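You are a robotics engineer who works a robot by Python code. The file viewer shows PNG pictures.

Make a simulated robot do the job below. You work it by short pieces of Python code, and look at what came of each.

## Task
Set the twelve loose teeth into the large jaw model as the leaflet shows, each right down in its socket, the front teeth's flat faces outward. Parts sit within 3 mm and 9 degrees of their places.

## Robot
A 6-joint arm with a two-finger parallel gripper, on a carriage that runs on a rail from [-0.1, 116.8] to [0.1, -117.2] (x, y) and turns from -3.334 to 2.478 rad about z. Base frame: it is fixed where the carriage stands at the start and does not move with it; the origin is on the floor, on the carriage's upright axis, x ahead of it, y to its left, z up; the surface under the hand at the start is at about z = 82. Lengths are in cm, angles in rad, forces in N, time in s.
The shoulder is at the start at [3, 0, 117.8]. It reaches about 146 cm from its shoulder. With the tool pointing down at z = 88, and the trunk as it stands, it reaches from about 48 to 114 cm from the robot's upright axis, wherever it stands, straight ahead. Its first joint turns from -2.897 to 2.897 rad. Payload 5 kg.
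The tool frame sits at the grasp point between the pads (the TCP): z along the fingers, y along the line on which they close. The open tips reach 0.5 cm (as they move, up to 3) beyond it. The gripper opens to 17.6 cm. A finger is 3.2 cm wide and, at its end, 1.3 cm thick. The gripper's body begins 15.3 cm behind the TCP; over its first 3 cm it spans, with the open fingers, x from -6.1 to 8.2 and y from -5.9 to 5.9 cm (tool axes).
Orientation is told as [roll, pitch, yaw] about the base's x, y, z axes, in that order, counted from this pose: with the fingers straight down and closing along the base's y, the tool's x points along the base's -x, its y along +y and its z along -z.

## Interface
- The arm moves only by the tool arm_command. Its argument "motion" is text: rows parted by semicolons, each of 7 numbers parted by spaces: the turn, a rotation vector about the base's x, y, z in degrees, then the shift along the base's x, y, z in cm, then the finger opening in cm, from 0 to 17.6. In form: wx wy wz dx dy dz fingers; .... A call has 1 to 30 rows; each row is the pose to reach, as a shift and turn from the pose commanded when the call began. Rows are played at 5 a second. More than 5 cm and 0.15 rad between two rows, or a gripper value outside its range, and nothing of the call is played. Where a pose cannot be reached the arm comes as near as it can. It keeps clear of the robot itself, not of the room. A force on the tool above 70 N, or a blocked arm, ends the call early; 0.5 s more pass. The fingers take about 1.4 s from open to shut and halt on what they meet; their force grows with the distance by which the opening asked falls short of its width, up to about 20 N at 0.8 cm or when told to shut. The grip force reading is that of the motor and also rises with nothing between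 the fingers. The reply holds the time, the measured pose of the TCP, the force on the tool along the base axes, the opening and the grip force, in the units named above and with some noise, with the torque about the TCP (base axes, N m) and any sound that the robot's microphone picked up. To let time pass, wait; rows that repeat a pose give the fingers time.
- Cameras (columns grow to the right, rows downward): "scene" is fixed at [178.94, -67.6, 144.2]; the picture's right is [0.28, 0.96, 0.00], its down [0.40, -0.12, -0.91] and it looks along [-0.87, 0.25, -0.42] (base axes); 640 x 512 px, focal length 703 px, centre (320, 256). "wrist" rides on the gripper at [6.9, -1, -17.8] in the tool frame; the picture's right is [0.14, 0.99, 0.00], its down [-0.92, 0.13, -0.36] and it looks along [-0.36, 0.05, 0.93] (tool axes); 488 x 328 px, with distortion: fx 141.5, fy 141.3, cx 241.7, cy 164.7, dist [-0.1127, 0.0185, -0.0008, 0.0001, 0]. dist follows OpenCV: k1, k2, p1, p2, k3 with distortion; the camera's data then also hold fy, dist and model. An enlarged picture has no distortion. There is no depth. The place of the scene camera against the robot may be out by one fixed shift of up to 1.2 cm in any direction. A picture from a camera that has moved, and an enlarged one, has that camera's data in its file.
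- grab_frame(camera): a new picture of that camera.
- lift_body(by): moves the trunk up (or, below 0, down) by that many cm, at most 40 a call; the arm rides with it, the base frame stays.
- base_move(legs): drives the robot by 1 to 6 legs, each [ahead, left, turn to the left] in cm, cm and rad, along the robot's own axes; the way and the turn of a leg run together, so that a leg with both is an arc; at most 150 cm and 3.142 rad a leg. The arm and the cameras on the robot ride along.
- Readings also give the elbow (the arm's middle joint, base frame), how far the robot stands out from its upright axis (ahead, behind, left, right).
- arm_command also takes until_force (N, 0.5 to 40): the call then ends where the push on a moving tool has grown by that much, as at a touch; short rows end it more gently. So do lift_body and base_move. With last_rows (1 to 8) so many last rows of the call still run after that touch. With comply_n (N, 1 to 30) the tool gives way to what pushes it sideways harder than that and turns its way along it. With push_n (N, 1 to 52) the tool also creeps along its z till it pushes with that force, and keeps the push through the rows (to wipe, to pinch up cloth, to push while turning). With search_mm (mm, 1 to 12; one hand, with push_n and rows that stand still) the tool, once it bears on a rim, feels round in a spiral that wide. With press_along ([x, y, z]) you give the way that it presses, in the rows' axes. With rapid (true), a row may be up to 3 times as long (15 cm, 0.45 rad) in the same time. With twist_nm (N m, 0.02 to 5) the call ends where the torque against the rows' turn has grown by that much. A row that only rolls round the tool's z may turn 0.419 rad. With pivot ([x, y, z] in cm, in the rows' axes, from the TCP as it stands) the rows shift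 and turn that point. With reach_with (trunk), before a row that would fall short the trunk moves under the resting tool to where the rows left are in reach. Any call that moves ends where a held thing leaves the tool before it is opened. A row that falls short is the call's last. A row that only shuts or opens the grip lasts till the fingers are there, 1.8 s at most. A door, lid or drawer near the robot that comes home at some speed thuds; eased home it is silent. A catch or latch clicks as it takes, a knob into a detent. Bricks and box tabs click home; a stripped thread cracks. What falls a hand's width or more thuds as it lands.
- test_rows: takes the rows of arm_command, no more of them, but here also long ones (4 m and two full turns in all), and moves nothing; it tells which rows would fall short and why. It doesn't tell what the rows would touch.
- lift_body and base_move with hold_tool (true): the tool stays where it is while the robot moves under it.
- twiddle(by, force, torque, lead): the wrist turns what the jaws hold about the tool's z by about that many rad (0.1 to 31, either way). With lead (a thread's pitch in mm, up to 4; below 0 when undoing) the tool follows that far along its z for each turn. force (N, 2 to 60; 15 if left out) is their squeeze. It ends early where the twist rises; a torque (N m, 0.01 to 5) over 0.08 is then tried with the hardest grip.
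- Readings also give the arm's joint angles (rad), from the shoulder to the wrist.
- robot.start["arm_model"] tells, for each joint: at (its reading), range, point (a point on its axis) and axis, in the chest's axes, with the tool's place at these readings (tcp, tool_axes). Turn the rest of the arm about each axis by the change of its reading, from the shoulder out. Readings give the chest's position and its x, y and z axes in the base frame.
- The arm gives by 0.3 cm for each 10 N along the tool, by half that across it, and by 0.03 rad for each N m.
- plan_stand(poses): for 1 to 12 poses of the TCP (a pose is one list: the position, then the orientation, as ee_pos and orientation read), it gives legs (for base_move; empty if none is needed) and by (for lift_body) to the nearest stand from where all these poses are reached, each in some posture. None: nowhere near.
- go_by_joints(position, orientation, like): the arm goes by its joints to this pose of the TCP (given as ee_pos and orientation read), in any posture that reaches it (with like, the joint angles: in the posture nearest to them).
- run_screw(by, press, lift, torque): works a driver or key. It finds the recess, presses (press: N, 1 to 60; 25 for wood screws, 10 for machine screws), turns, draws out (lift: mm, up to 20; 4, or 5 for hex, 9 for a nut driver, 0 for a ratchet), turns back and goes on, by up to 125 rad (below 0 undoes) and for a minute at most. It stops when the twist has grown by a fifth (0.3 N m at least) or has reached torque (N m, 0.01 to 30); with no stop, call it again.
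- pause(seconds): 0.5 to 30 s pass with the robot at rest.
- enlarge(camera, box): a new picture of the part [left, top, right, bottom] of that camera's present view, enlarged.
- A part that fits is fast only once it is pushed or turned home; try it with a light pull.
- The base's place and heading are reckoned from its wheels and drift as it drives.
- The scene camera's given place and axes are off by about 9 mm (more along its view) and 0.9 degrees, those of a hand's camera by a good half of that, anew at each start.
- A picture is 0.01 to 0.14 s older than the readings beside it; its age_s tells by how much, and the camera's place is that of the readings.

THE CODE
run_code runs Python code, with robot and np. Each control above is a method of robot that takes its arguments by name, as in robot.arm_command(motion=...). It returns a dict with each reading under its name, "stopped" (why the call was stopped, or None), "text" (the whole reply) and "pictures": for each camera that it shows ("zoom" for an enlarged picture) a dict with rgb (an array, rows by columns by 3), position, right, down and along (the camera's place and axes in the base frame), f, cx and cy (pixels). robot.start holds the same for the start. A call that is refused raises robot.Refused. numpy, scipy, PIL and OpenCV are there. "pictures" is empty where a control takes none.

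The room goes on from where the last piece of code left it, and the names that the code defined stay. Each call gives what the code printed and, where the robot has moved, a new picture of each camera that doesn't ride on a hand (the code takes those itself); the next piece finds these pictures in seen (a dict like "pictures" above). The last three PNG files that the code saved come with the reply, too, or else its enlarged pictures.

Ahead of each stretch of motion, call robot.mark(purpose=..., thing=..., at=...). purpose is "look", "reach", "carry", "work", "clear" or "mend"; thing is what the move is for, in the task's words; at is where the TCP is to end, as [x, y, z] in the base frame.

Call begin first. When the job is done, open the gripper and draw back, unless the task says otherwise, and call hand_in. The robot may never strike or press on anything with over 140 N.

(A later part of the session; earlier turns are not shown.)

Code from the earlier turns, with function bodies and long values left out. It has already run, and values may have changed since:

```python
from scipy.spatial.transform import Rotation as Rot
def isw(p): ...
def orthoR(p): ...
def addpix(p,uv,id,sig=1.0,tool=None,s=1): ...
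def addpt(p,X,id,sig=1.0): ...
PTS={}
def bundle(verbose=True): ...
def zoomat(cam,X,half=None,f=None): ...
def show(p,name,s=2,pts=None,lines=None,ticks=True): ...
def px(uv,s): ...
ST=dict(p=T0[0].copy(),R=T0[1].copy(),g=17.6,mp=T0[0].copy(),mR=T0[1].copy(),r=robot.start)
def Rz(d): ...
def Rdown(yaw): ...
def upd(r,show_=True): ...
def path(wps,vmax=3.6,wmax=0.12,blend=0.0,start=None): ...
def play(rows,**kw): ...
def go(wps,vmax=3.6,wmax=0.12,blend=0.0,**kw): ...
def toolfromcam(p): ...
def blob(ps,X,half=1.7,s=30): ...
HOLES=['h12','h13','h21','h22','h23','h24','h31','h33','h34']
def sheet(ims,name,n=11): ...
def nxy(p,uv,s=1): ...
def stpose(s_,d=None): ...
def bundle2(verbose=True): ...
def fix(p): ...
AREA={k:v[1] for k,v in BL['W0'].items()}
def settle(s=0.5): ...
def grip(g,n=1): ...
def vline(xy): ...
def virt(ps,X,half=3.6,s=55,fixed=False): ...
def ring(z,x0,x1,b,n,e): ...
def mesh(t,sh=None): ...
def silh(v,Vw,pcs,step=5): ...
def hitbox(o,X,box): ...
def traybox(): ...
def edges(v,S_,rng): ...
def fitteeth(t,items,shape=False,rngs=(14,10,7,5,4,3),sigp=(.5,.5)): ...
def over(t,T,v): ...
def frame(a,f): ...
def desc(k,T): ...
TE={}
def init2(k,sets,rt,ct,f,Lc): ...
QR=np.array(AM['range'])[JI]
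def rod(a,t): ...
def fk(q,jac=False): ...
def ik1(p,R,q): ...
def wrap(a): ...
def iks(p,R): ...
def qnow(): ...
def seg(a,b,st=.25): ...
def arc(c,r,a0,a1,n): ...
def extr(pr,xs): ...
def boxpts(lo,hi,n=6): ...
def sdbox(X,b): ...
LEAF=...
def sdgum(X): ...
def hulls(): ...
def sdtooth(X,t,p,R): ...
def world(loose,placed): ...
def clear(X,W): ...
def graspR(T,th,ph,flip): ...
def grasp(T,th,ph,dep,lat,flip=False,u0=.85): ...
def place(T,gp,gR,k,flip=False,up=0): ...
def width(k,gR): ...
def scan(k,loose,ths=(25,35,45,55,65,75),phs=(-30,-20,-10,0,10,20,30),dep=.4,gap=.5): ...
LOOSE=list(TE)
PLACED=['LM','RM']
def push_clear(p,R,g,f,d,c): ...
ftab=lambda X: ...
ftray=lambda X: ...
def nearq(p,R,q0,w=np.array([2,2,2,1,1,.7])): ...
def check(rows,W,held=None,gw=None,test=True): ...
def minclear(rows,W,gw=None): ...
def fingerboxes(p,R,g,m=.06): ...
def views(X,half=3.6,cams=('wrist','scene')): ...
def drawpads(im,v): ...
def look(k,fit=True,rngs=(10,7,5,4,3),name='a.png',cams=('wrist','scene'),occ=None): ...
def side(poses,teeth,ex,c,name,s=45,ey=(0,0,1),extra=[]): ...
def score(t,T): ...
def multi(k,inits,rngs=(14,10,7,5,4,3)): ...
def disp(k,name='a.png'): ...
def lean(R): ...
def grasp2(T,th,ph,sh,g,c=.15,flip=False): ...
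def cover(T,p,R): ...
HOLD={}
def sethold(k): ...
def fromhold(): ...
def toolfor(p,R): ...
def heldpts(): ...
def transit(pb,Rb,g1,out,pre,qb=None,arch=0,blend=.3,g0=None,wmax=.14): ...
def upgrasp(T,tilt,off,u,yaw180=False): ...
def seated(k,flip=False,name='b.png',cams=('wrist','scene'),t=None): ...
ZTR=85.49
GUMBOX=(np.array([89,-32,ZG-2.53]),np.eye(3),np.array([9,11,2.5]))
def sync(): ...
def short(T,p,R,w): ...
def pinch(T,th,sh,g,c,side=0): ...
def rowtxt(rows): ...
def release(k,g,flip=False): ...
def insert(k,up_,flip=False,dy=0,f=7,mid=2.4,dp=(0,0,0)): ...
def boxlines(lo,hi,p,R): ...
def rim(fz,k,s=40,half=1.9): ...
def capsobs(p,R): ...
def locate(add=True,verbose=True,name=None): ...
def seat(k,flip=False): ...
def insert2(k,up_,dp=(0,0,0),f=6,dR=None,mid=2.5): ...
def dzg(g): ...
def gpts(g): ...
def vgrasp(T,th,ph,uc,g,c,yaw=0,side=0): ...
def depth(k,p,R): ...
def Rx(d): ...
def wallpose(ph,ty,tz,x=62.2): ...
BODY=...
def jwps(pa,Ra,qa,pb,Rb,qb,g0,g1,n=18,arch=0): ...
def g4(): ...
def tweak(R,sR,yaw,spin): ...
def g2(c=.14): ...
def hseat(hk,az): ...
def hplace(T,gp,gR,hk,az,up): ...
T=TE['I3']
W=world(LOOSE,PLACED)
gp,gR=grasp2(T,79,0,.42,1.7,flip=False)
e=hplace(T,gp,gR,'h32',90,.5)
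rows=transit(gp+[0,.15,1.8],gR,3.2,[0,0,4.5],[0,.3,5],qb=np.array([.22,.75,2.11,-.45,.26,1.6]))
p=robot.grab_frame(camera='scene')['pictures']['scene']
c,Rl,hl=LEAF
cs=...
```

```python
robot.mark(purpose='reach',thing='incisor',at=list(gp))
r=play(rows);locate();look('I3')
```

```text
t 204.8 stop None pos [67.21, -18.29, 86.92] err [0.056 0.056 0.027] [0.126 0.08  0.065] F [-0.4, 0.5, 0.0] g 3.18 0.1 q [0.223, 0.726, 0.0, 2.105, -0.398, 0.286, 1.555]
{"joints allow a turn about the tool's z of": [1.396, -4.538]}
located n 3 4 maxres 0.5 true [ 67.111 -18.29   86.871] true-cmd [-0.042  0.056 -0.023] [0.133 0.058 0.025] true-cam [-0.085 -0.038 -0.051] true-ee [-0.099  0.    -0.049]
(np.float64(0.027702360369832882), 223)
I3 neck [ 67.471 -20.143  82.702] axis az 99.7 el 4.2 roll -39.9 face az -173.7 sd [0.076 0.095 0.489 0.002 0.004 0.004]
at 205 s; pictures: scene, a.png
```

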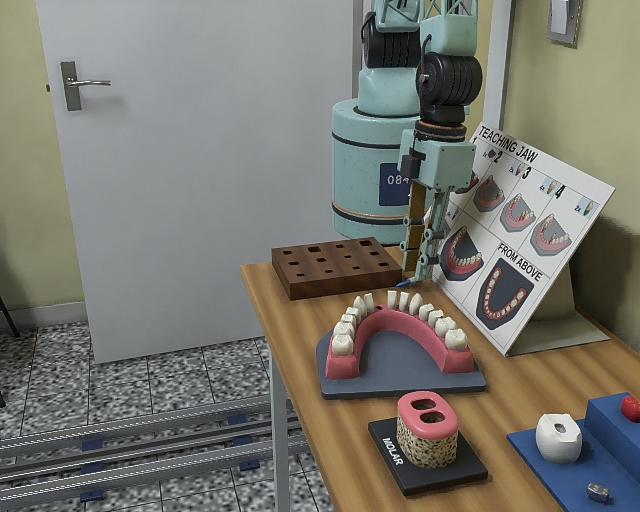

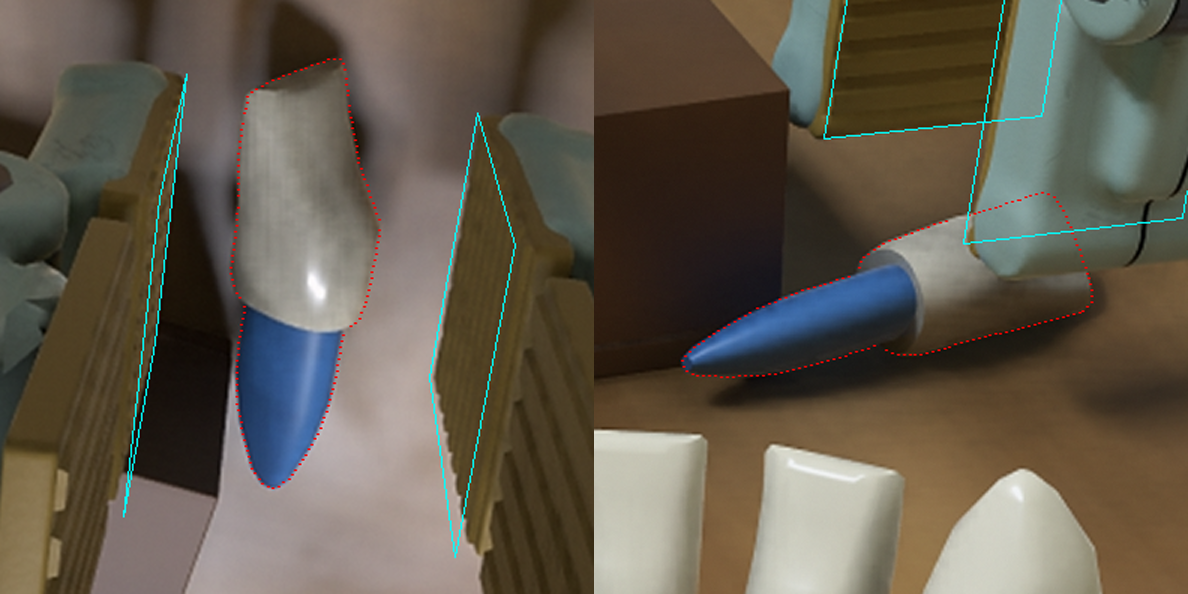

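```python
sync();gp,gR=grasp2(T,79,0,.45,1.7,c=.16,flip=False)
r=go([(gp,gR,2.7)],vmax=.6,until_force=4);grip(0);locate();look('I3');sethold('I3');print(depth('I3',ST['tp'],ST['tR']))
```

```text
t 206.3 stop None pos [67.27, -18.63, 85.17] err [ 0.078 -0.106  0.07 ] [-0.     0.058  0.266] F [0.6, 0.5, 0.8] g 2.94 0.0 q [0.227, 0.754, 0.0, 2.103, -0.436, 0.262, 1.59]
{"joints allow a turn about the tool's z of": [1.396, -4.538]}
t 206.8 stop None pos [67.27, -18.64, 85.18] err [ 0.078 -0.116  0.08 ] [-0.     0.058  0.266] F [-0.4, 0.3, 0.1] g 1.68 19.6 q [0.227, 0.754, 0.0, 2.103, -0.436, 0.262, 1.59]
{'mean force': [0.41, -0.36, -0.11], "joints allow a turn about the tool's z of": [1.396, -4.538]}
located n 4 4 maxres 0.7 true [ 67.193 -18.535  85.102] true-cmd [ 0.    -0.011  0.002] [ 0.057 -0.02   0.312] true-cam [-0.146  0.057  0.017] true-ee [-0.077  0.105 -0.078]
(np.float64(0.4782099685432891), 153)
I3 neck [ 67.518 -20.135  82.733] axis az 98.1 el 4.8 roll -41.6 face az -176.1 sd [0.135 0.125 0.625 0.003 0.006 0.005]
in hand: neck [-1.341  0.04   2.545] axis [ 0.979  0.033 -0.2  ] face [ 0.157 -0.746  0.647] cover (np.float64(-0.25), np.float64(3.0)) short 0.52
[0.87 0.58 0.89 0.87 0.67 1.04]
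at 207 s; pictures: scene, a.png
```

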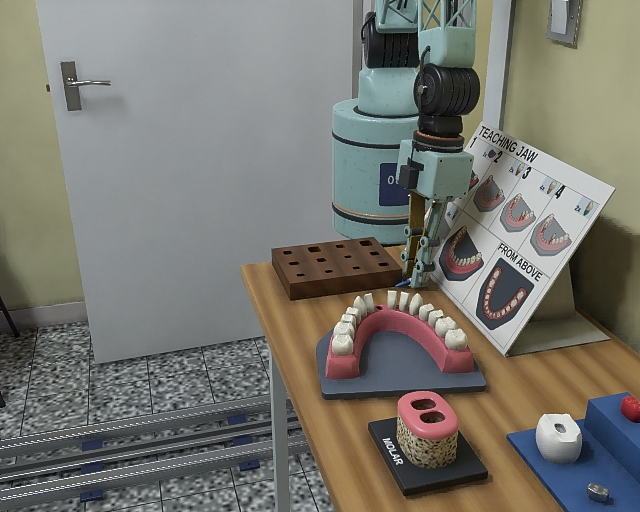

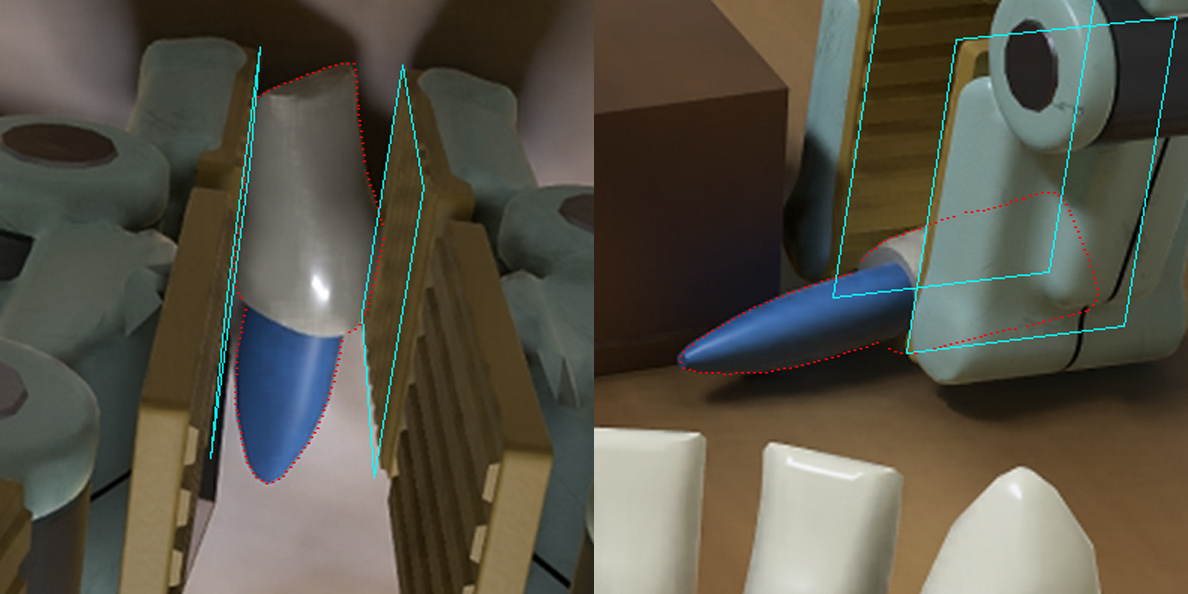

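```python
LOOSE.remove('I3');W=world(LOOSE,PLACED);sync()
sp,sR=hseat('h32',90);sp=sp+[-.01,-.02,0]
e=toolfor(sp+[0,0,.6],sR);print(clear(gpts(2.4)@e[1].T+e[0],W),clear(BODY@e[1].T+e[0],W),lean(e[1]),e[1][:,2])
h=toolfor(sp+[0,0,3.7],sR)
rows=transit(h[0],h[1],0,[1.6,.3,7],[0,0,3],qb=np.array([1.03,1.13,1.96,1.38,1.37,.05]),arch=1)
check(rows,W,heldpts(),1.7)
for p,R,g in rows[::2]: print(p+R@HOLD['p'],R[:,2],clear(BODY@R.T+p,W)[0])
```

```text
[(0.19, 'tray'), (2.96, 'table'), (13.03, 'LI2')] [(2.96, 'table'), (3.03, 'tray'), (27.99, 'leaf')] 221 [ 0.736  0.647 -0.2  ]
21 rows; clearance [('tray', (0.65, 0)), ('h-tray', (0.8, 20)), ('table', (1.33, 0)), ('leaf', (1.98, 0)), ('h-table', (4.42, 20)), ('h-leaf', (4.79, 2))] max dq 0.15 limit margin 0.47 end q [1.027 1.084 1.981 1.379 1.384 0.043]
every row is in reach
[ 67.785 -20.085  83.898] [ 0.021 -0.116 -0.993] (3.07, 'leaf')
[ 68.953 -19.96   89.169] [ 0.013 -0.112 -0.994] (5.7, 'leaf')
[ 68.435 -22.108  90.536] [-0.15   0.02  -0.989] (10.94, 'leaf')
[ 67.677 -24.395  91.213] [-0.242  0.235 -0.941] (16.43, 'LI2')
[ 66.907 -26.507  91.681] [-0.224  0.467 -0.855] (15.59, 'LC')
[ 66.18 -28.42  91.96] [-0.105  0.664 -0.741] (16.27, 'tray')
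[ 65.54  -30.154  92.098] [ 0.086  0.788 -0.609] (14.05, 'tray')
[ 65.007 -31.759  92.149] [ 0.309  0.826 -0.472] (12.08, 'tray')
[ 64.573 -33.291  92.164] [ 0.531  0.778 -0.337] (9.26, 'tray')
[ 64.219 -34.742  91.955] [ 0.718  0.662 -0.213] (6.42, 'tray')
[ 64.18 -34.9   89.19] [ 0.736  0.647 -0.2  ] (4.13, 'tray')
at 207 s; pictures: scene
```

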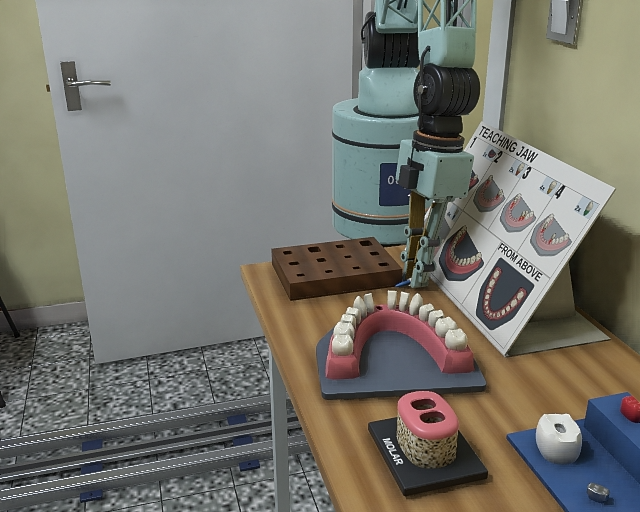

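```python
rows=[(ST['p']+[.3,.05,.35],ST['R'],0),(rows[0][0]+[.45,.05,.2],rows[0][1],0),(rows[1][0]+[.3,0,0],rows[1][1],0)]+rows[2:]
robot.mark(purpose='carry',thing='incisor',at=list(h[0]))
r=play(rows);print(r['stopped'],r['grip_width'])
locate();fromhold();print('pred',T['p']-sp);look('I3');print(T['p']-sp,np.degrees(Rot.from_matrix(T['R']@sR.T).as_rotvec()))
```

```text
t 211.7 stop None pos [62.74, -36.55, 91.05] err [ 0.288 -0.244  0.039] [ 0.001  0.242 -0.193] F [0.0, 0.5, -0.6] g 1.68 19.1 q [1.026, 1.082, 0.0, 1.979, 1.379, 1.381, 0.051]
{"joints allow a turn about the tool's z of": [2.967, -2.967]}
None 1.68
located n 5 4 maxres 1.4 true [ 62.483 -36.509  91.008] true-cmd [ 0.032 -0.203 -0.003] [ 0.066  0.211 -0.014] true-cam [-0.131 -0.102 -0.127] true-ee [-0.257  0.041 -0.042]
pred [ 0.025 -0.201  3.692]
(np.float64(0.05702527330861214), 178)
I3 neck [ 64.207 -35.102  89.167] axis az -145.7 el 89.6 roll 143.8 face az 88.1 sd [0.12  0.068 0.464 0.004 0.002 0.004]
[ 0.027 -0.202  3.677] [ 0.253 -0.358 -1.897]
at 212 s; pictures: scene, a.png
```

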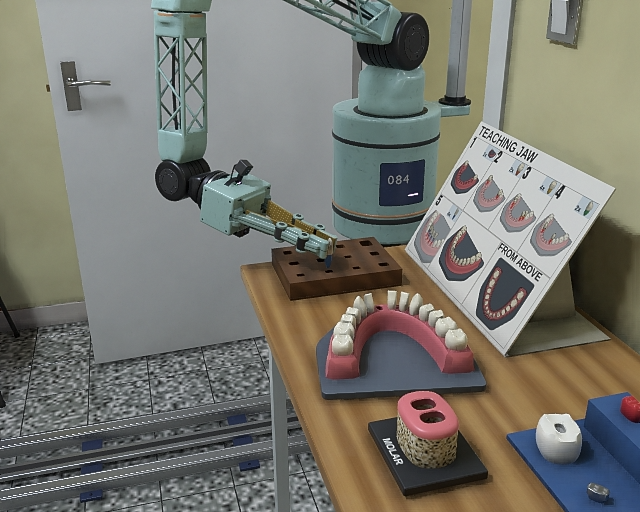

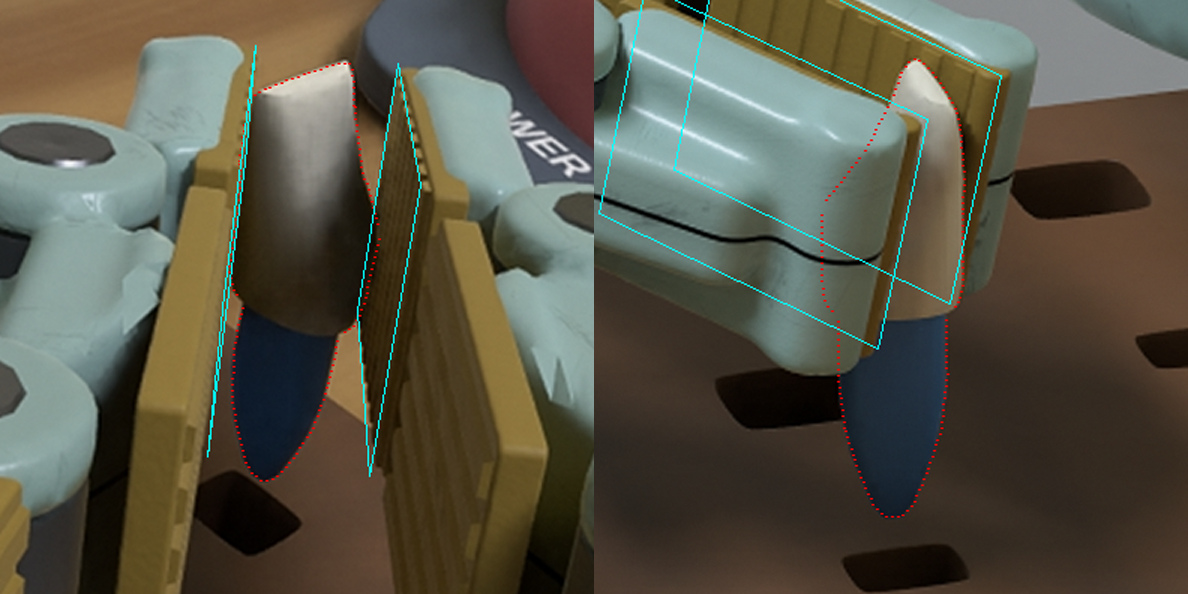

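```python
sethold('I3');sync();Rt=Rz(1.5)@T['R']
e=toolfor(sp+[0,0,.62],Rt);robot.mark(purpose='carry',thing='incisor',at=list(e[0]))
r=go([toolfor(sp+[0,0,2.5],Rt)+(0,),e+(0,)],vmax=.5,until_force=5);locate();fromhold();print(T['p']-sp);look('I3',fit=False)
```

```text
in hand: neck [-1.356  0.041  2.549] axis [ 0.977  0.029 -0.209] face [ 0.165 -0.724  0.67 ] cover (np.float64(-0.25), np.float64(3.0)) short 0.50
t 213.8 stop None pos [62.61, -36.39, 87.94] err [ 0.116 -0.039 -0.01 ] [ 0.155  0.031 -0.146] F [0.4, 0.3, 0.2] g 1.68 19.3 q [1.023, 1.131, 0.0, 1.941, 1.36, 1.382, 0.04]
{"joints allow a turn about the tool's z of": [2.967, -2.967]}
located n 5 4 maxres 1.2 true [ 62.495 -36.39   87.924] true-cmd [ 0.001 -0.039 -0.027] [ 0.133  0.067 -0.124] true-cam [-0.105 -0.023 -0.082] true-ee [-0.115 -0.    -0.016]
[ 0.002 -0.038  0.594]
I3 neck [ 64.182 -34.938  86.084] axis az -126.6 el 89.5 roll 126.1 face az 89.5 sd [0.12  0.068 0.464 0.004 0.002 0.004]
at 214 s; pictures: scene, a.png
```

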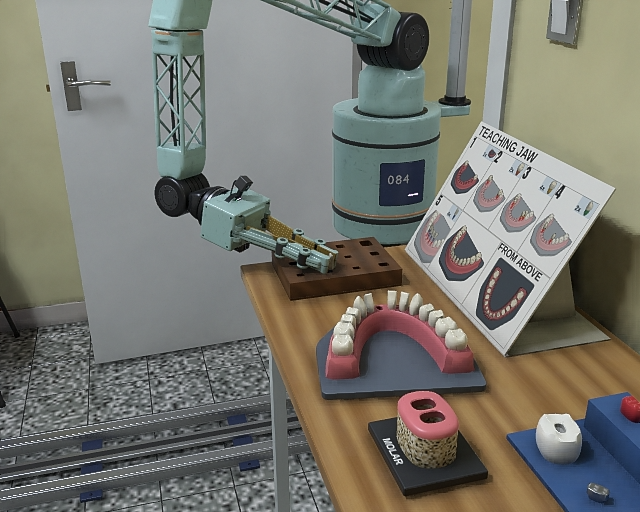

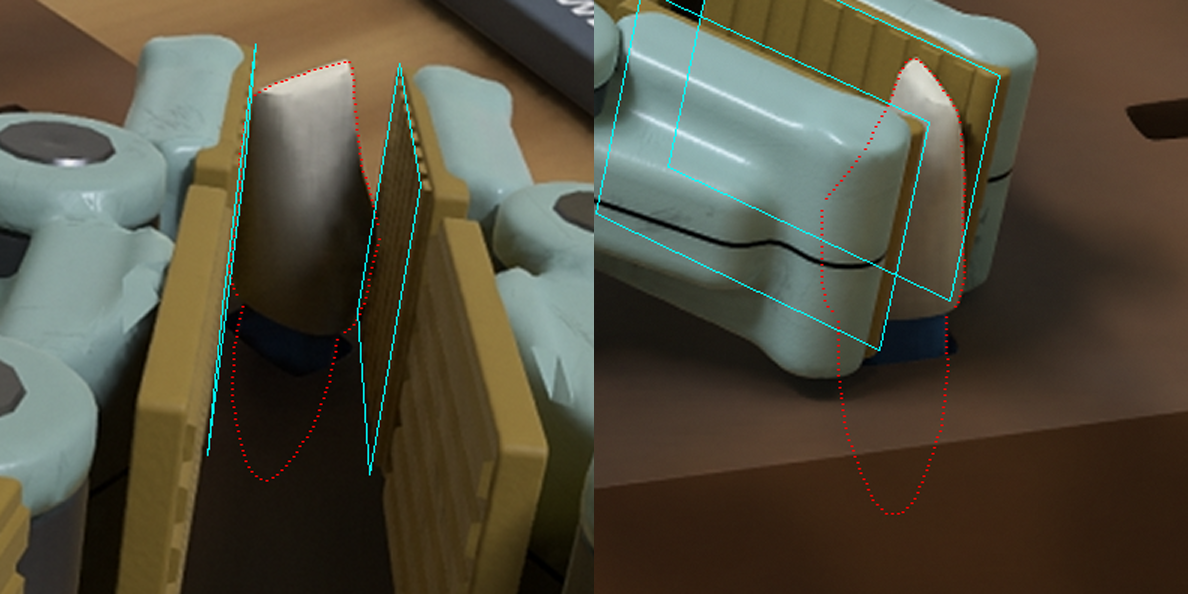

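```python
robot.mark(purpose='clear',thing='incisor',at=list(ST['p']+[0,0,3]));grip(3.4);locate()
T['p']=sp.copy();T['R']=sR.copy();look('I3');LOOSE.append('I3')
V=mesh('I')[0]
for u in np.arange(0,2.9,.2):
    m=np.abs(V[:,2]-u)<.11
    if m.any(): print('%.1f'%u,V[m,0].min().round(2),V[m,0].max().round(2),V[m,1].max().round(2))
W2=[w for w in world([],PLACED) if w[0] in('LI2','RI1','LC','RI2')]
for u in (.5,.65,.8):
  for off in (0,.05,.1):
    gp,gR=upgrasp(T,0,off,u,False)
    print(u,off,[(up,)+tuple(clear(gpts(g)@e[1].T+e[0]+[dx,0,0],W2)[0][0] for g,dx in ((1.7,0),(1.7,.08))) for up in (.9,1.1,1.3,1.5) for e in [place(T,gp,gR,'LI1',False,up)]])
for y180 in (False,True):
    gp,gR=upgrasp(T,0,.05,.65,y180);e=place(T,gp,gR,'LI1',False,1.3);print(y180,gR[:,0],np.array(iks(gp,gR)),np.array(iks(*e)),clear(BODY@e[1].T+e[0],world([],[])))
```

```text
t 214.6 stop None pos [62.61, -36.37, 87.94] err [ 0.116 -0.019 -0.01 ] [ 0.17   0.049 -0.149] F [0.8, 0.2, 0.4] g 3.39 0.1 q [1.023, 1.133, 0.0, 1.941, 1.36, 1.382, 0.042]
{'mean force': [-0.25, -0.02, 0.03], "joints allow a turn about the tool's z of": [2.967, -2.967]}
located n 4 4 maxres 0.6 true [ 62.518 -36.321  87.882] true-cmd [ 0.024  0.031 -0.069] [ 0.138  0.055 -0.109] true-cam [-0.076  0.042 -0.122] true-ee [-0.092  0.049 -0.058]
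(np.float64(0.43772077913692264), 112)
I3 neck [ 64.139 -34.864  85.497] axis az -130.2 el 89.4 roll 122.1 face az 81.9 sd [0.342 0.23  0.54  0.009 0.006 0.007]
0.0 -0.81 0.8 0.63
0.2 -0.85 0.86 0.71
1.2 -0.84 0.86 0.75
1.8 -0.3 0.83 0.75
2.4 0.11 0.75 0.77
2.6 0.24 0.66 0.78
2.8 0.24 0.66 0.78
0.5 0 [(0.9, -0.09, -0.03), (1.1, 0.02, 0.08), (1.3, 0.14, 0.2), (1.5, 0.25, 0.23)]
0.5 0.05 [(0.9, -0.08, -0.02), (1.1, 0.03, 0.09), (1.3, 0.15, 0.21), (1.5, 0.27, 0.23)]
0.5 0.1 [(0.9, -0.1, -0.04), (1.1, 0.02, 0.08), (1.3, 0.14, 0.2), (1.5, 0.25, 0.24)]
0.65 0 [(0.9, -0.01, 0.05), (1.1, 0.11, 0.17), (1.3, 0.23, 0.23), (1.5, 0.31, 0.23)]
0.65 0.05 [(0.9, 0.0, 0.06), (1.1, 0.12, 0.18), (1.3, 0.24, 0.23), (1.5, 0.32, 0.24)]
0.65 0.1 [(0.9, -0.01, 0.05), (1.1, 0.11, 0.17), (1.3, 0.22, 0.23), (1.5, 0.31, 0.24)]
0.8 0 [(0.9, 0.08, 0.14), (1.1, 0.2, 0.23), (1.3, 0.31, 0.23), (1.5, 0.33, 0.25)]
0.8 0.05 [(0.9, 0.09, 0.15), (1.1, 0.21, 0.23), (1.3, 0.32, 0.24), (1.5, 0.32, 0.24)]
0.8 0.1 [(0.9, 0.08, 0.14), (1.1, 0.19, 0.23), (1.3, 0.31, 0.24), (1.5, 0.31, 0.24)]
False [-0.99   0.141 -0.006] [[ 0.524  0.73   1.983  0.025  0.427 -0.406]] [[ 0.379  0.839  1.605 -0.     0.698 -1.952]] [(17.91, 'FM'), (18.39, 'FM'), (20.05, 'gum')]
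True [ 0.99  -0.141  0.006] [[0.524 0.73  1.983 0.025 0.427 2.736]] [[ 0.379  0.839  1.605 -0.     0.698  1.19 ]] [(17.91, 'FM'), (18.39, 'FM'), (19.11, 'leaf')]
at 215 s; pictures: scene, a.png
```

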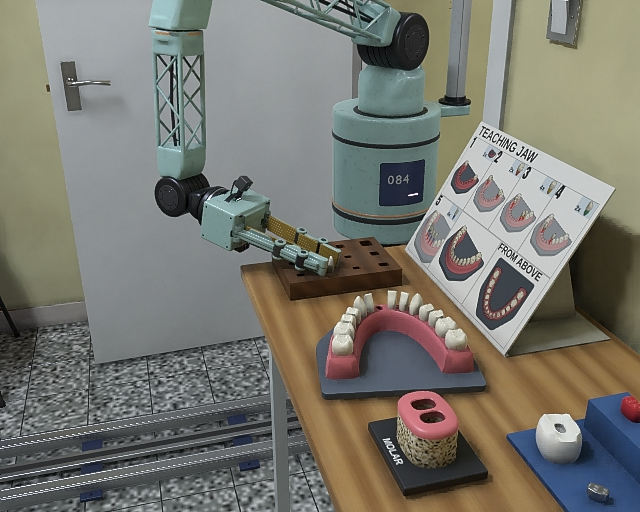

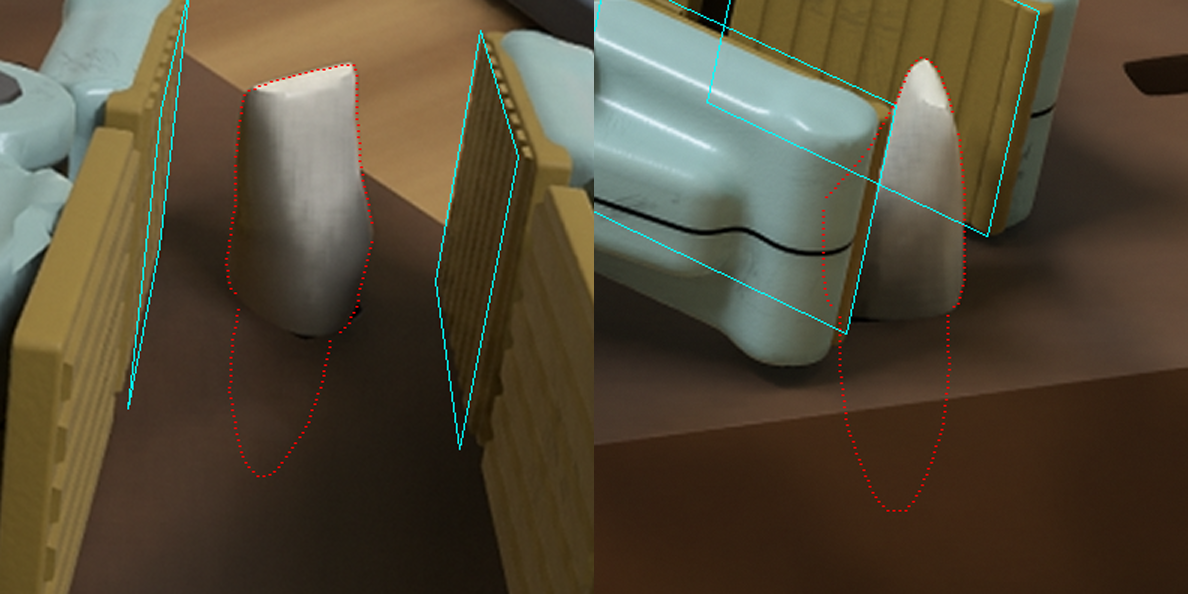

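```python
W=world(LOOSE,PLACED);sync()
T['R']=Rz(83);gp,gR=upgrasp(T,0,.05,.6,False)
rows=transit(gp+[0,0,1.5],gR,3.4,[0,0,3.4],[0,0,1.6],qb=np.array([.524,.73,1.98,0,.427,-.4]),arch=.8)
check(rows,W)
```

```text
22 rows; clearance [('I3', (0.72, 0)), ('tray', (1.29, 0)), ('table', (4.11, 0))] max dq 0.10 limit margin 0.59 end q [ 0.518  0.711  1.979 -0.     0.453 -0.396]
every row is in reach
at 215 s; pictures: scene
```

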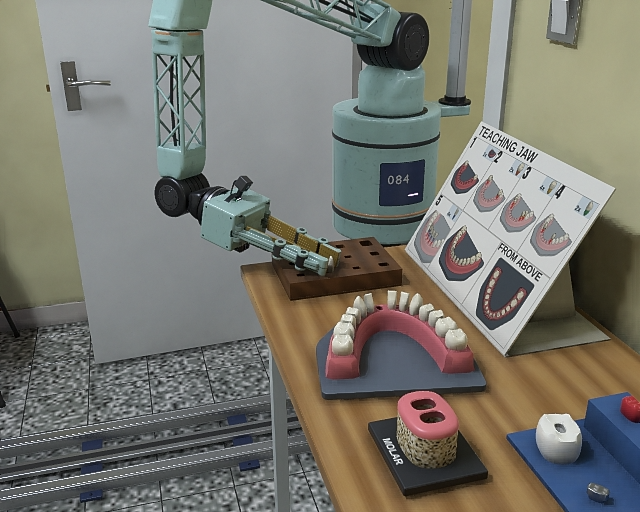

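```python
robot.mark(purpose='reach',thing='incisor',at=list(gp))
r=play(rows);locate();look('I3')
```

```text
t 219.4 stop None pos [64.29, -34.76, 90.43] err [ 0.201  0.098 -0.067] [ 0.114 -0.014  0.125] F [0.4, 0.5, -0.3] g 3.39 0.1 q [0.518, 0.709, 0.0, 1.979, 0.003, 0.454, -0.401]
{"joints allow a turn about the tool's z of": [3.316, -2.618]}
located n 9 0 maxres 1.6 true [ 64.166 -34.788  90.543] true-cmd [0.077 0.071 0.046] [ 0.083 -0.105  0.126] true-cam [ 0.153 -0.041 -0.043] true-ee [-0.124 -0.028  0.113]
(np.float64(0.0868460283336409), 103)
I3 neck [ 64.156 -34.881  85.468] axis az -162.2 el 89.4 roll 154.2 face az 82.0 sd [0.578 0.17  0.692 0.013 0.005 0.008]
at 219 s; pictures: scene, a.png
```

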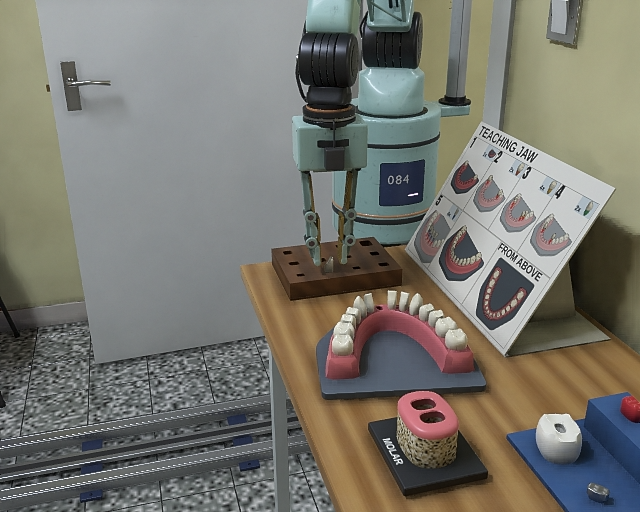

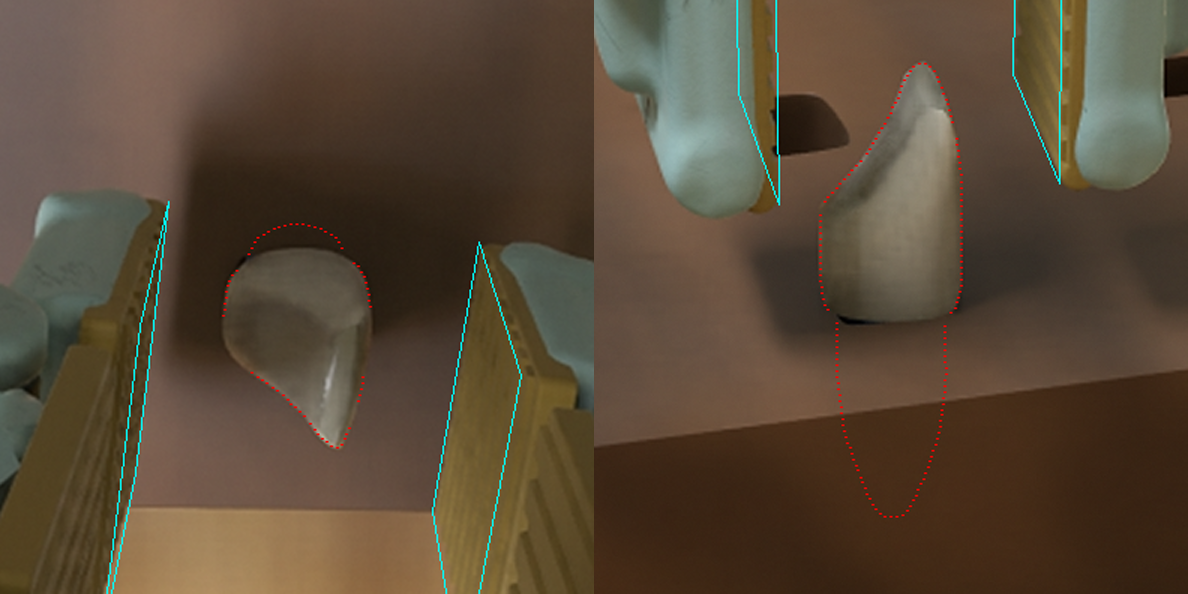

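```python
sync();T['R']=Rz(82.5);T['p'][2]=85.49;gp,gR=upgrasp(T,0,.08,.62,False)
r=go([(gp,gR,2.6)],vmax=1.0);grip(0);locate();look('I3');sethold('I3')
k='LI1';sp,sR=seat(k);W=world([],PLACED)
for up in (1.1,1.2,1.3,1.4):
    e=toolfor(sp+[0,0,up],sR);print(up,[clear(gpts(g)@e[1].T+e[0],W) for g in (1.7,2.4)])
h=toolfor(sp+[0,0,3.7],sR);sync()
rows=transit(h[0],h[1],0,[0,0,7],[0,0,4.8],qb=np.array([.379,.839,1.6,0,.7,-1.95]))
check(rows,W,heldpts(),1.7)
```

```text
t 220.7 stop None pos [64.05, -34.88, 89.23] err [-0.027 -0.009  0.22 ] [ 0.042 -0.121  0.109] F [-0.3, 0.5, 0.1] g 2.73 0.1 q [0.52, 0.728, 0.0, 1.983, 0.003, 0.429, -0.394]
{"joints allow a turn about the tool's z of": [3.316, -2.618]}
t 221.4 stop None pos [64.06, -34.88, 89.23] err [-0.017 -0.009  0.22 ] [-0.333  0.101  0.109] F [-0.6, -0.4, 0.7] g 1.72 19.4 q [0.515, 0.728, 0.0, 1.984, -0.016, 0.428, -0.37]
{'mean force': [0.07, -0.25, 0.09], "joints allow a turn about the tool's z of": [3.316, -2.618]}
located n 8 0 maxres 0.9 true [ 64.055 -34.88   89.081] true-cmd [-0.022 -0.009  0.071] [-0.369  0.033  0.115] true-cam [-0.024 -0.063 -0.044] true-ee [-0.005  0.    -0.149]
(np.float64(0.46800893912384345), 70)
I3 neck [ 64.139 -34.902  85.468] axis az -58.6 el 89.3 roll 51.6 face az 83.0 sd [0.772 0.258 0.764 0.02  0.009 0.01 ]
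in hand: neck [-0.086  0.012  3.613] axis [-0.008 -0.016 -1.   ] face [ 0.007  1.    -0.016] cover (np.float64(0.75), np.float64(3.25)) short -0.56
1.1 [[(0.13, 'LI2'), (0.21, 'RI1'), (1.26, 'LC')], [(0.39, 'LI2'), (0.45, 'RI1'), (1.27, 'LC')]]
1.2 [[(0.19, 'LI2'), (0.26, 'RI1'), (1.29, 'LC')], [(0.45, 'LI2'), (0.51, 'RI1'), (1.3, 'LC')]]
1.3 [[(0.25, 'LI2'), (0.31, 'RI1'), (1.33, 'LC')], [(0.51, 'LI2'), (0.57, 'RI1'), (1.33, 'LC')]]
1.4 [[(0.31, 'LI2'), (0.31, 'RI1'), (1.36, 'LC')], [(0.56, 'LI2'), (0.62, 'RI1'), (1.36, 'LC')]]
18 rows; clearance [('h-gum', (0.8, 17)), ('h-LI2', (0.9, 17)), ('h-RI1', (0.92, 17)), ('LI2', (1.65, 17)), ('RI1', (1.67, 17)), ('tray', (1.79, 0))] max dq 0.13 limit margin 0.58 end q [ 0.385  0.808  1.609  0.02   0.713 -1.965]
every row is in reach
at 221 s; pictures: scene, a.png
```

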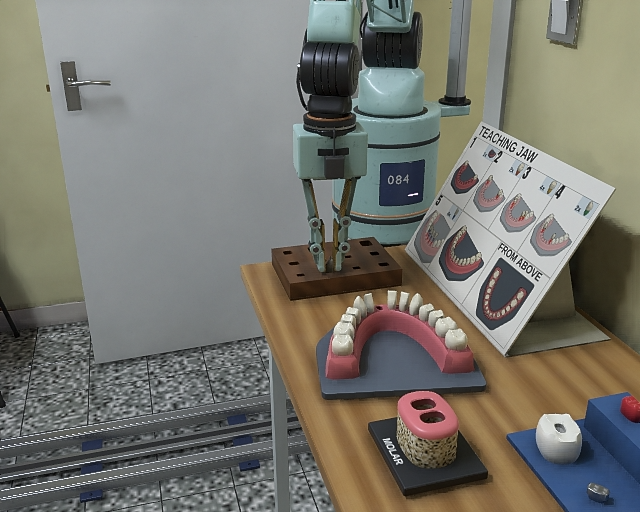

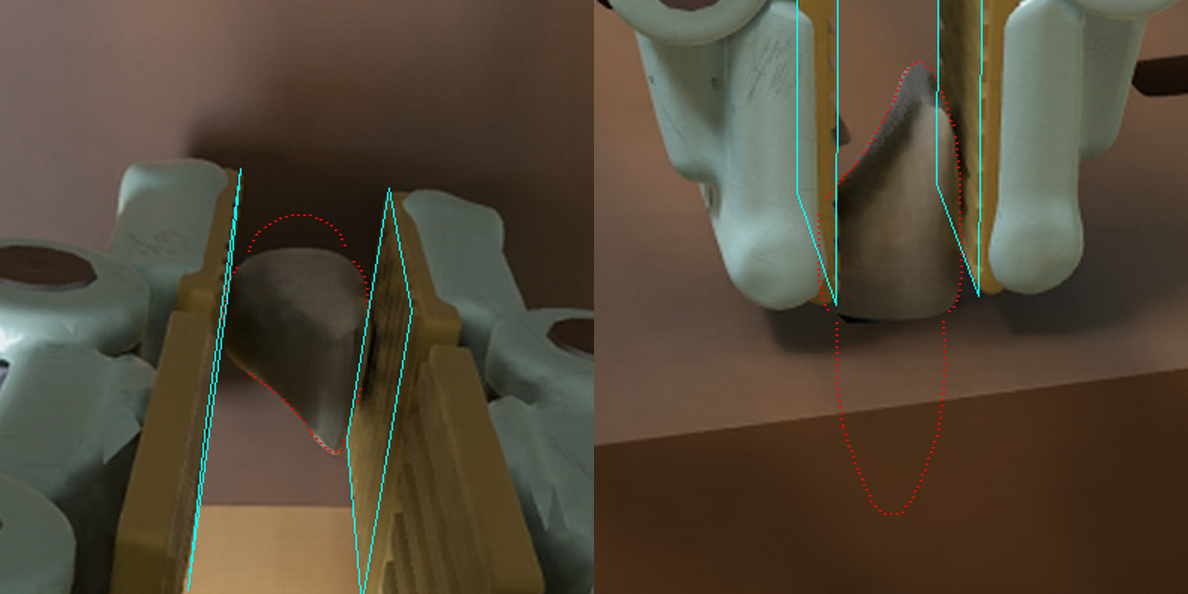

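```python
LOOSE.remove('I3');robot.mark(purpose='carry',thing='incisor',at=list(h[0]))
r=play(rows);print(r['stopped'],r['grip_width'])
locate();fromhold();print('pred',T['p']-sp);look('I3',occ=[GUMBOX]);print(T['p']-sp,np.degrees(Rot.from_matrix(T['R']@sR.T).as_rotvec()))
```

```text
t 225.7 stop None pos [82.09, -31.67, 93.94] err [ 0.218 -0.158  0.028] [-0.149 -0.023 -0.067] F [-0.1, 0.3, 0.2] g 1.72 19.3 q [0.384, 0.808, 0.0, 1.609, 0.016, 0.712, -1.96]
{"joints allow a turn about the tool's z of": [4.887, -1.047]}
None 1.72
located n 10 0 maxres 1.9 true [ 81.933 -31.563  93.859] true-cmd [ 0.061 -0.051 -0.054] [-0.083  0.017 -0.126] true-cam [ 0.241  0.127 -0.016] true-ee [-0.157  0.107 -0.081]
pred [ 0.06  -0.056  3.646]
(np.float64(0.3749625016321987), 92)
I3 neck [ 81.991 -31.466  90.341] axis az -91.4 el 89.1 roll -179.2 face az 179.4 sd [0.131 0.2   0.676 0.007 0.006 0.013]
[ 0.073 -0.067  3.741] [ 0.916 -0.017 -0.715]
at 226 s; pictures: scene, a.png
```

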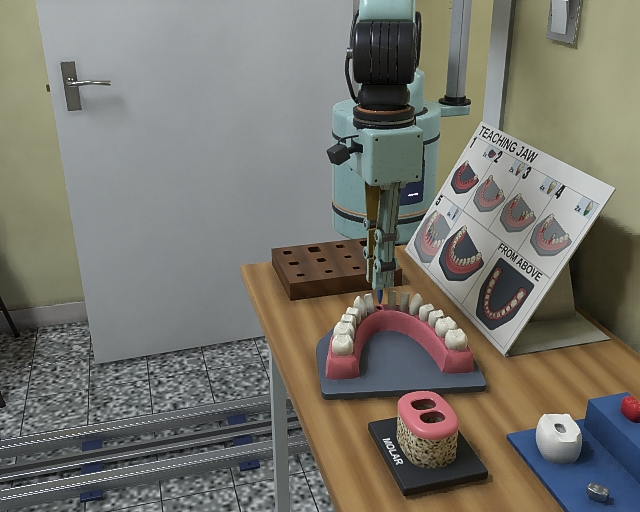

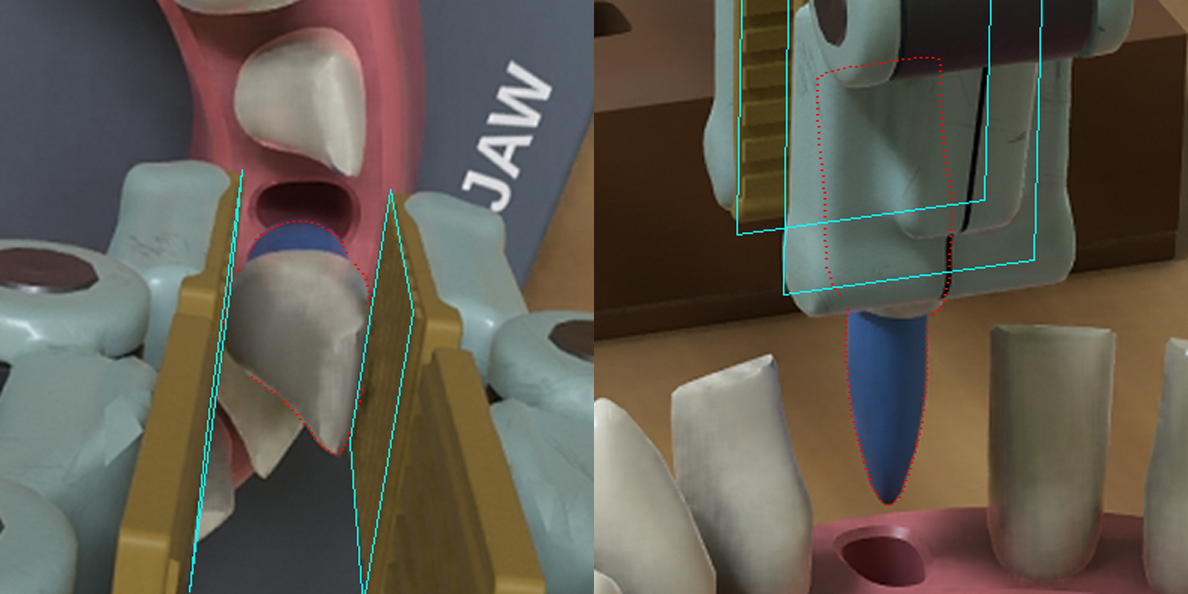

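```python
sethold('I3');e=toolfor(sp+[0,0,1.3],sR);print(clear(gpts(1.72)@e[1].T+e[0],W))
r=insert2('LI1',1.28,f=4,dR=sR@T['R'].T);print(r['stopped'],np.degrees(Rot.from_matrix(T['R']@sR.T).as_rotvec()))
look('I3',fit=False,occ=[GUMBOX])
```

```text
in hand: neck [-0.075 -0.003  3.518] axis [ 0.01  -0.015 -1.   ] face [-0.003  1.    -0.015] cover (np.float64(0.65), np.float64(3.25)) short -0.46
[(0.22, 'RI1'), (0.23, 'LI2'), (1.34, 'LC')]
t 227.6 stop None pos [81.97, -31.42, 91.51] err [0.108 0.02  0.112] [-0.125  0.288 -0.085] F [0.5, -0.1, 0.3] g 1.72 19.1 q [0.377, 0.834, 0.0, 1.618, -0.01, 0.679, -1.941]
{"joints allow a turn about the tool's z of": [4.887, -1.047]}
located n 9 0 maxres 0.5 true [ 81.875 -31.376  91.386] true-cmd [ 0.013  0.064 -0.012] [-0.024  0.349 -0.116] true-cam [ 0.154  0.103 -0.034] true-ee [-0.095  0.044 -0.124]
neck - seat [-0.008  0.063  1.267]
None [-0.024  0.349 -0.116]
I3 neck [ 81.91  -31.336  87.867] axis az 3.8 el 89.7 roll 86.2 face az 180.0 sd [0.131 0.2   0.676 0.007 0.006 0.013]
at 228 s; pictures: scene, a.png
```

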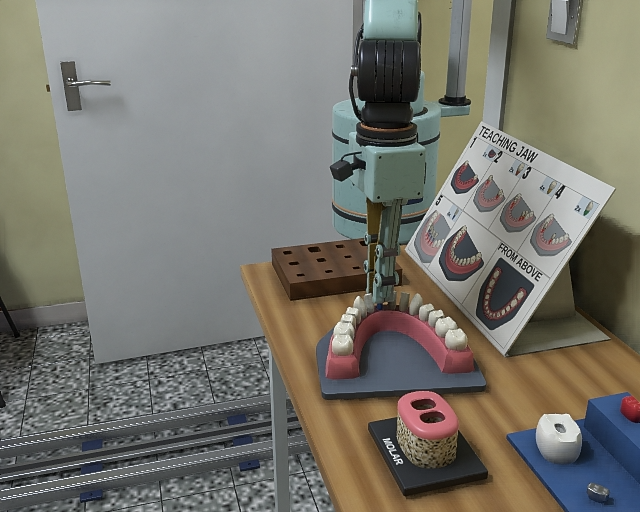

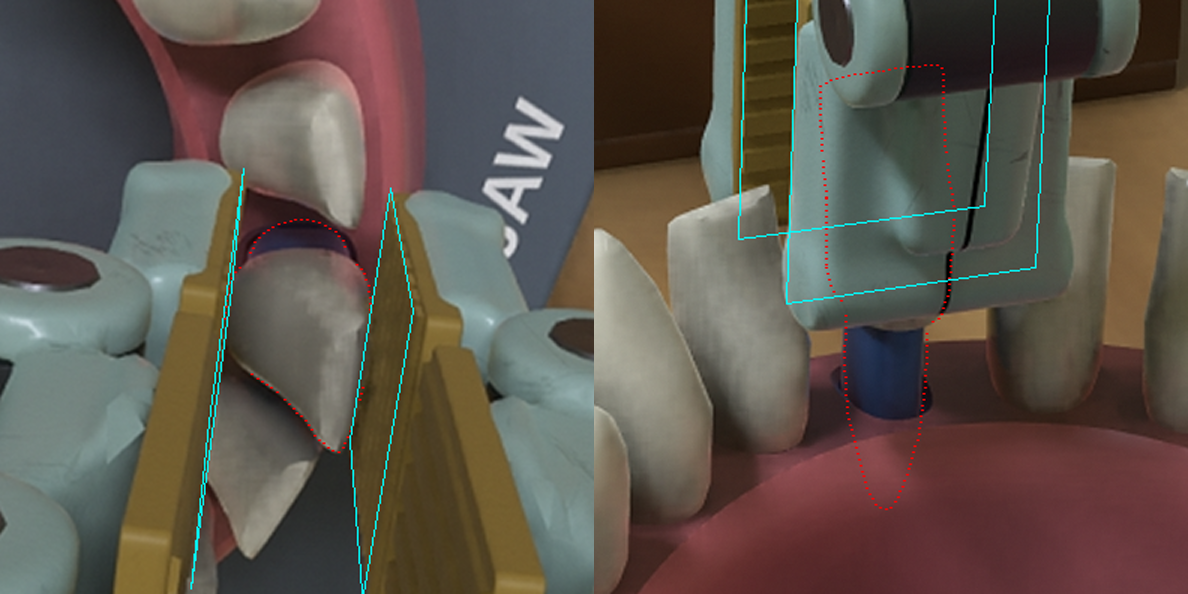

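```python
release('LI1',3.2)
```

```text
t 228.3 stop None pos [81.97, -31.42, 91.51] err [0.108 0.02  0.112] [-0.125  0.288 -0.085] F [-0.5, 0.1, 0.1] g 3.24 0.0 q [0.377, 0.834, 0.0, 1.618, -0.01, 0.679, -1.941]
{'mean force': [-0.01, 0.0, -0.3], "joints allow a turn about the tool's z of": [4.887, -1.047]}
located n 9 0 maxres 0.6 true [ 81.872 -31.366  91.379] true-cmd [ 0.01   0.074 -0.02 ] [-0.025  0.371 -0.091] true-cam [ 0.161  0.113 -0.041] true-ee [-0.098  0.054 -0.131]
LI1 offset [-0.017  0.072  0.096] turn [1.017 0.605 0.09 ] sd [0.685 0.534 1.662 0.009 0.015 0.032] (np.float64(0.061212045677798324), 39)
at 228 s; pictures: scene, b.png
```

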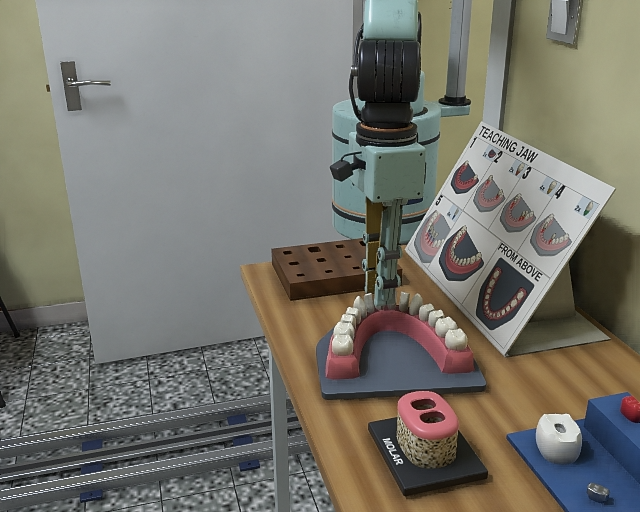

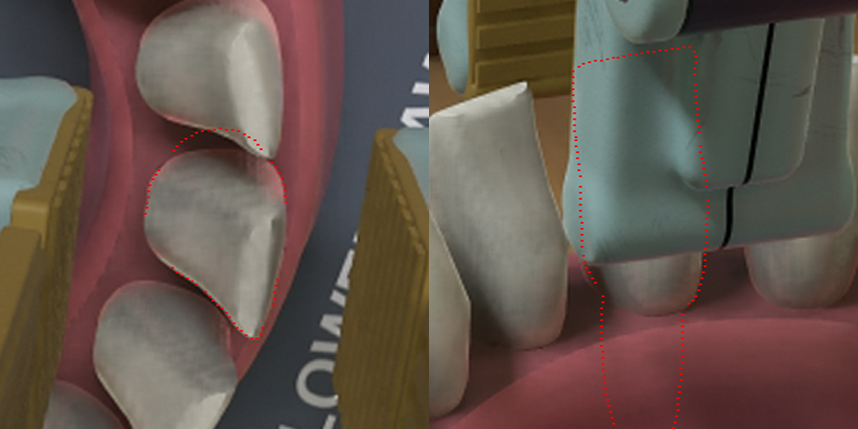

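```python
V0={}
for k in PLACED:
    try: V0[k]=views(seat(k)[0]+[0,0,1],2.6,('wrist',))
    except Exception as ex: V0[k]=[];print(k,'no view')
sync();pe=ST['p']+[0,5,12]
rows=path([(ST['p']+[0,0,3],None,4.2),(pe,None,9)],blend=.4);check(rows,world([],PLACED),test=False)
robot.mark(purpose='clear',thing='incisor',at=list(pe));play(rows);locate()
show(zoomat('wrist',[88,-31.4,87.5],10),'a.png',2);show(zoomat('scene',[88,-31.4,87.5],9),'b.png',1.6)
```

```text
6 rows; clearance [('LI1', (1.18, 0)), ('RI1', (1.27, 0)), ('LI2', (1.29, 0)), ('RI2', (1.79, 0)), ('LC', (1.89, 0)), ('LP1', (2.0, 0))] max dq 0.04 limit margin 0.95 end q [ 0.32   0.693  1.614 -0.01   0.823 -1.887]
t 230.0 stop None pos [81.76, -26.5, 103.43] err [-0.112 -0.134  0.051] [-0.272 -0.084 -0.109] F [-0.3, -0.4, -0.4] g 9.01 0.0 q [0.319, 0.689, 0.0, 1.62, -0.016, 0.819, -1.881]
{"joints allow a turn about the tool's z of": [4.887, -1.047]}
located n 9 0 maxres 0.7 true [ 81.779 -26.469 103.429] true-cmd [-0.094 -0.103  0.051] [-0.272 -0.133 -0.057] true-cam [ 0.124  0.103 -0.041] true-ee [ 0.019  0.031 -0.001]
at 230 s; pictures: scene, a.png, b.png
```

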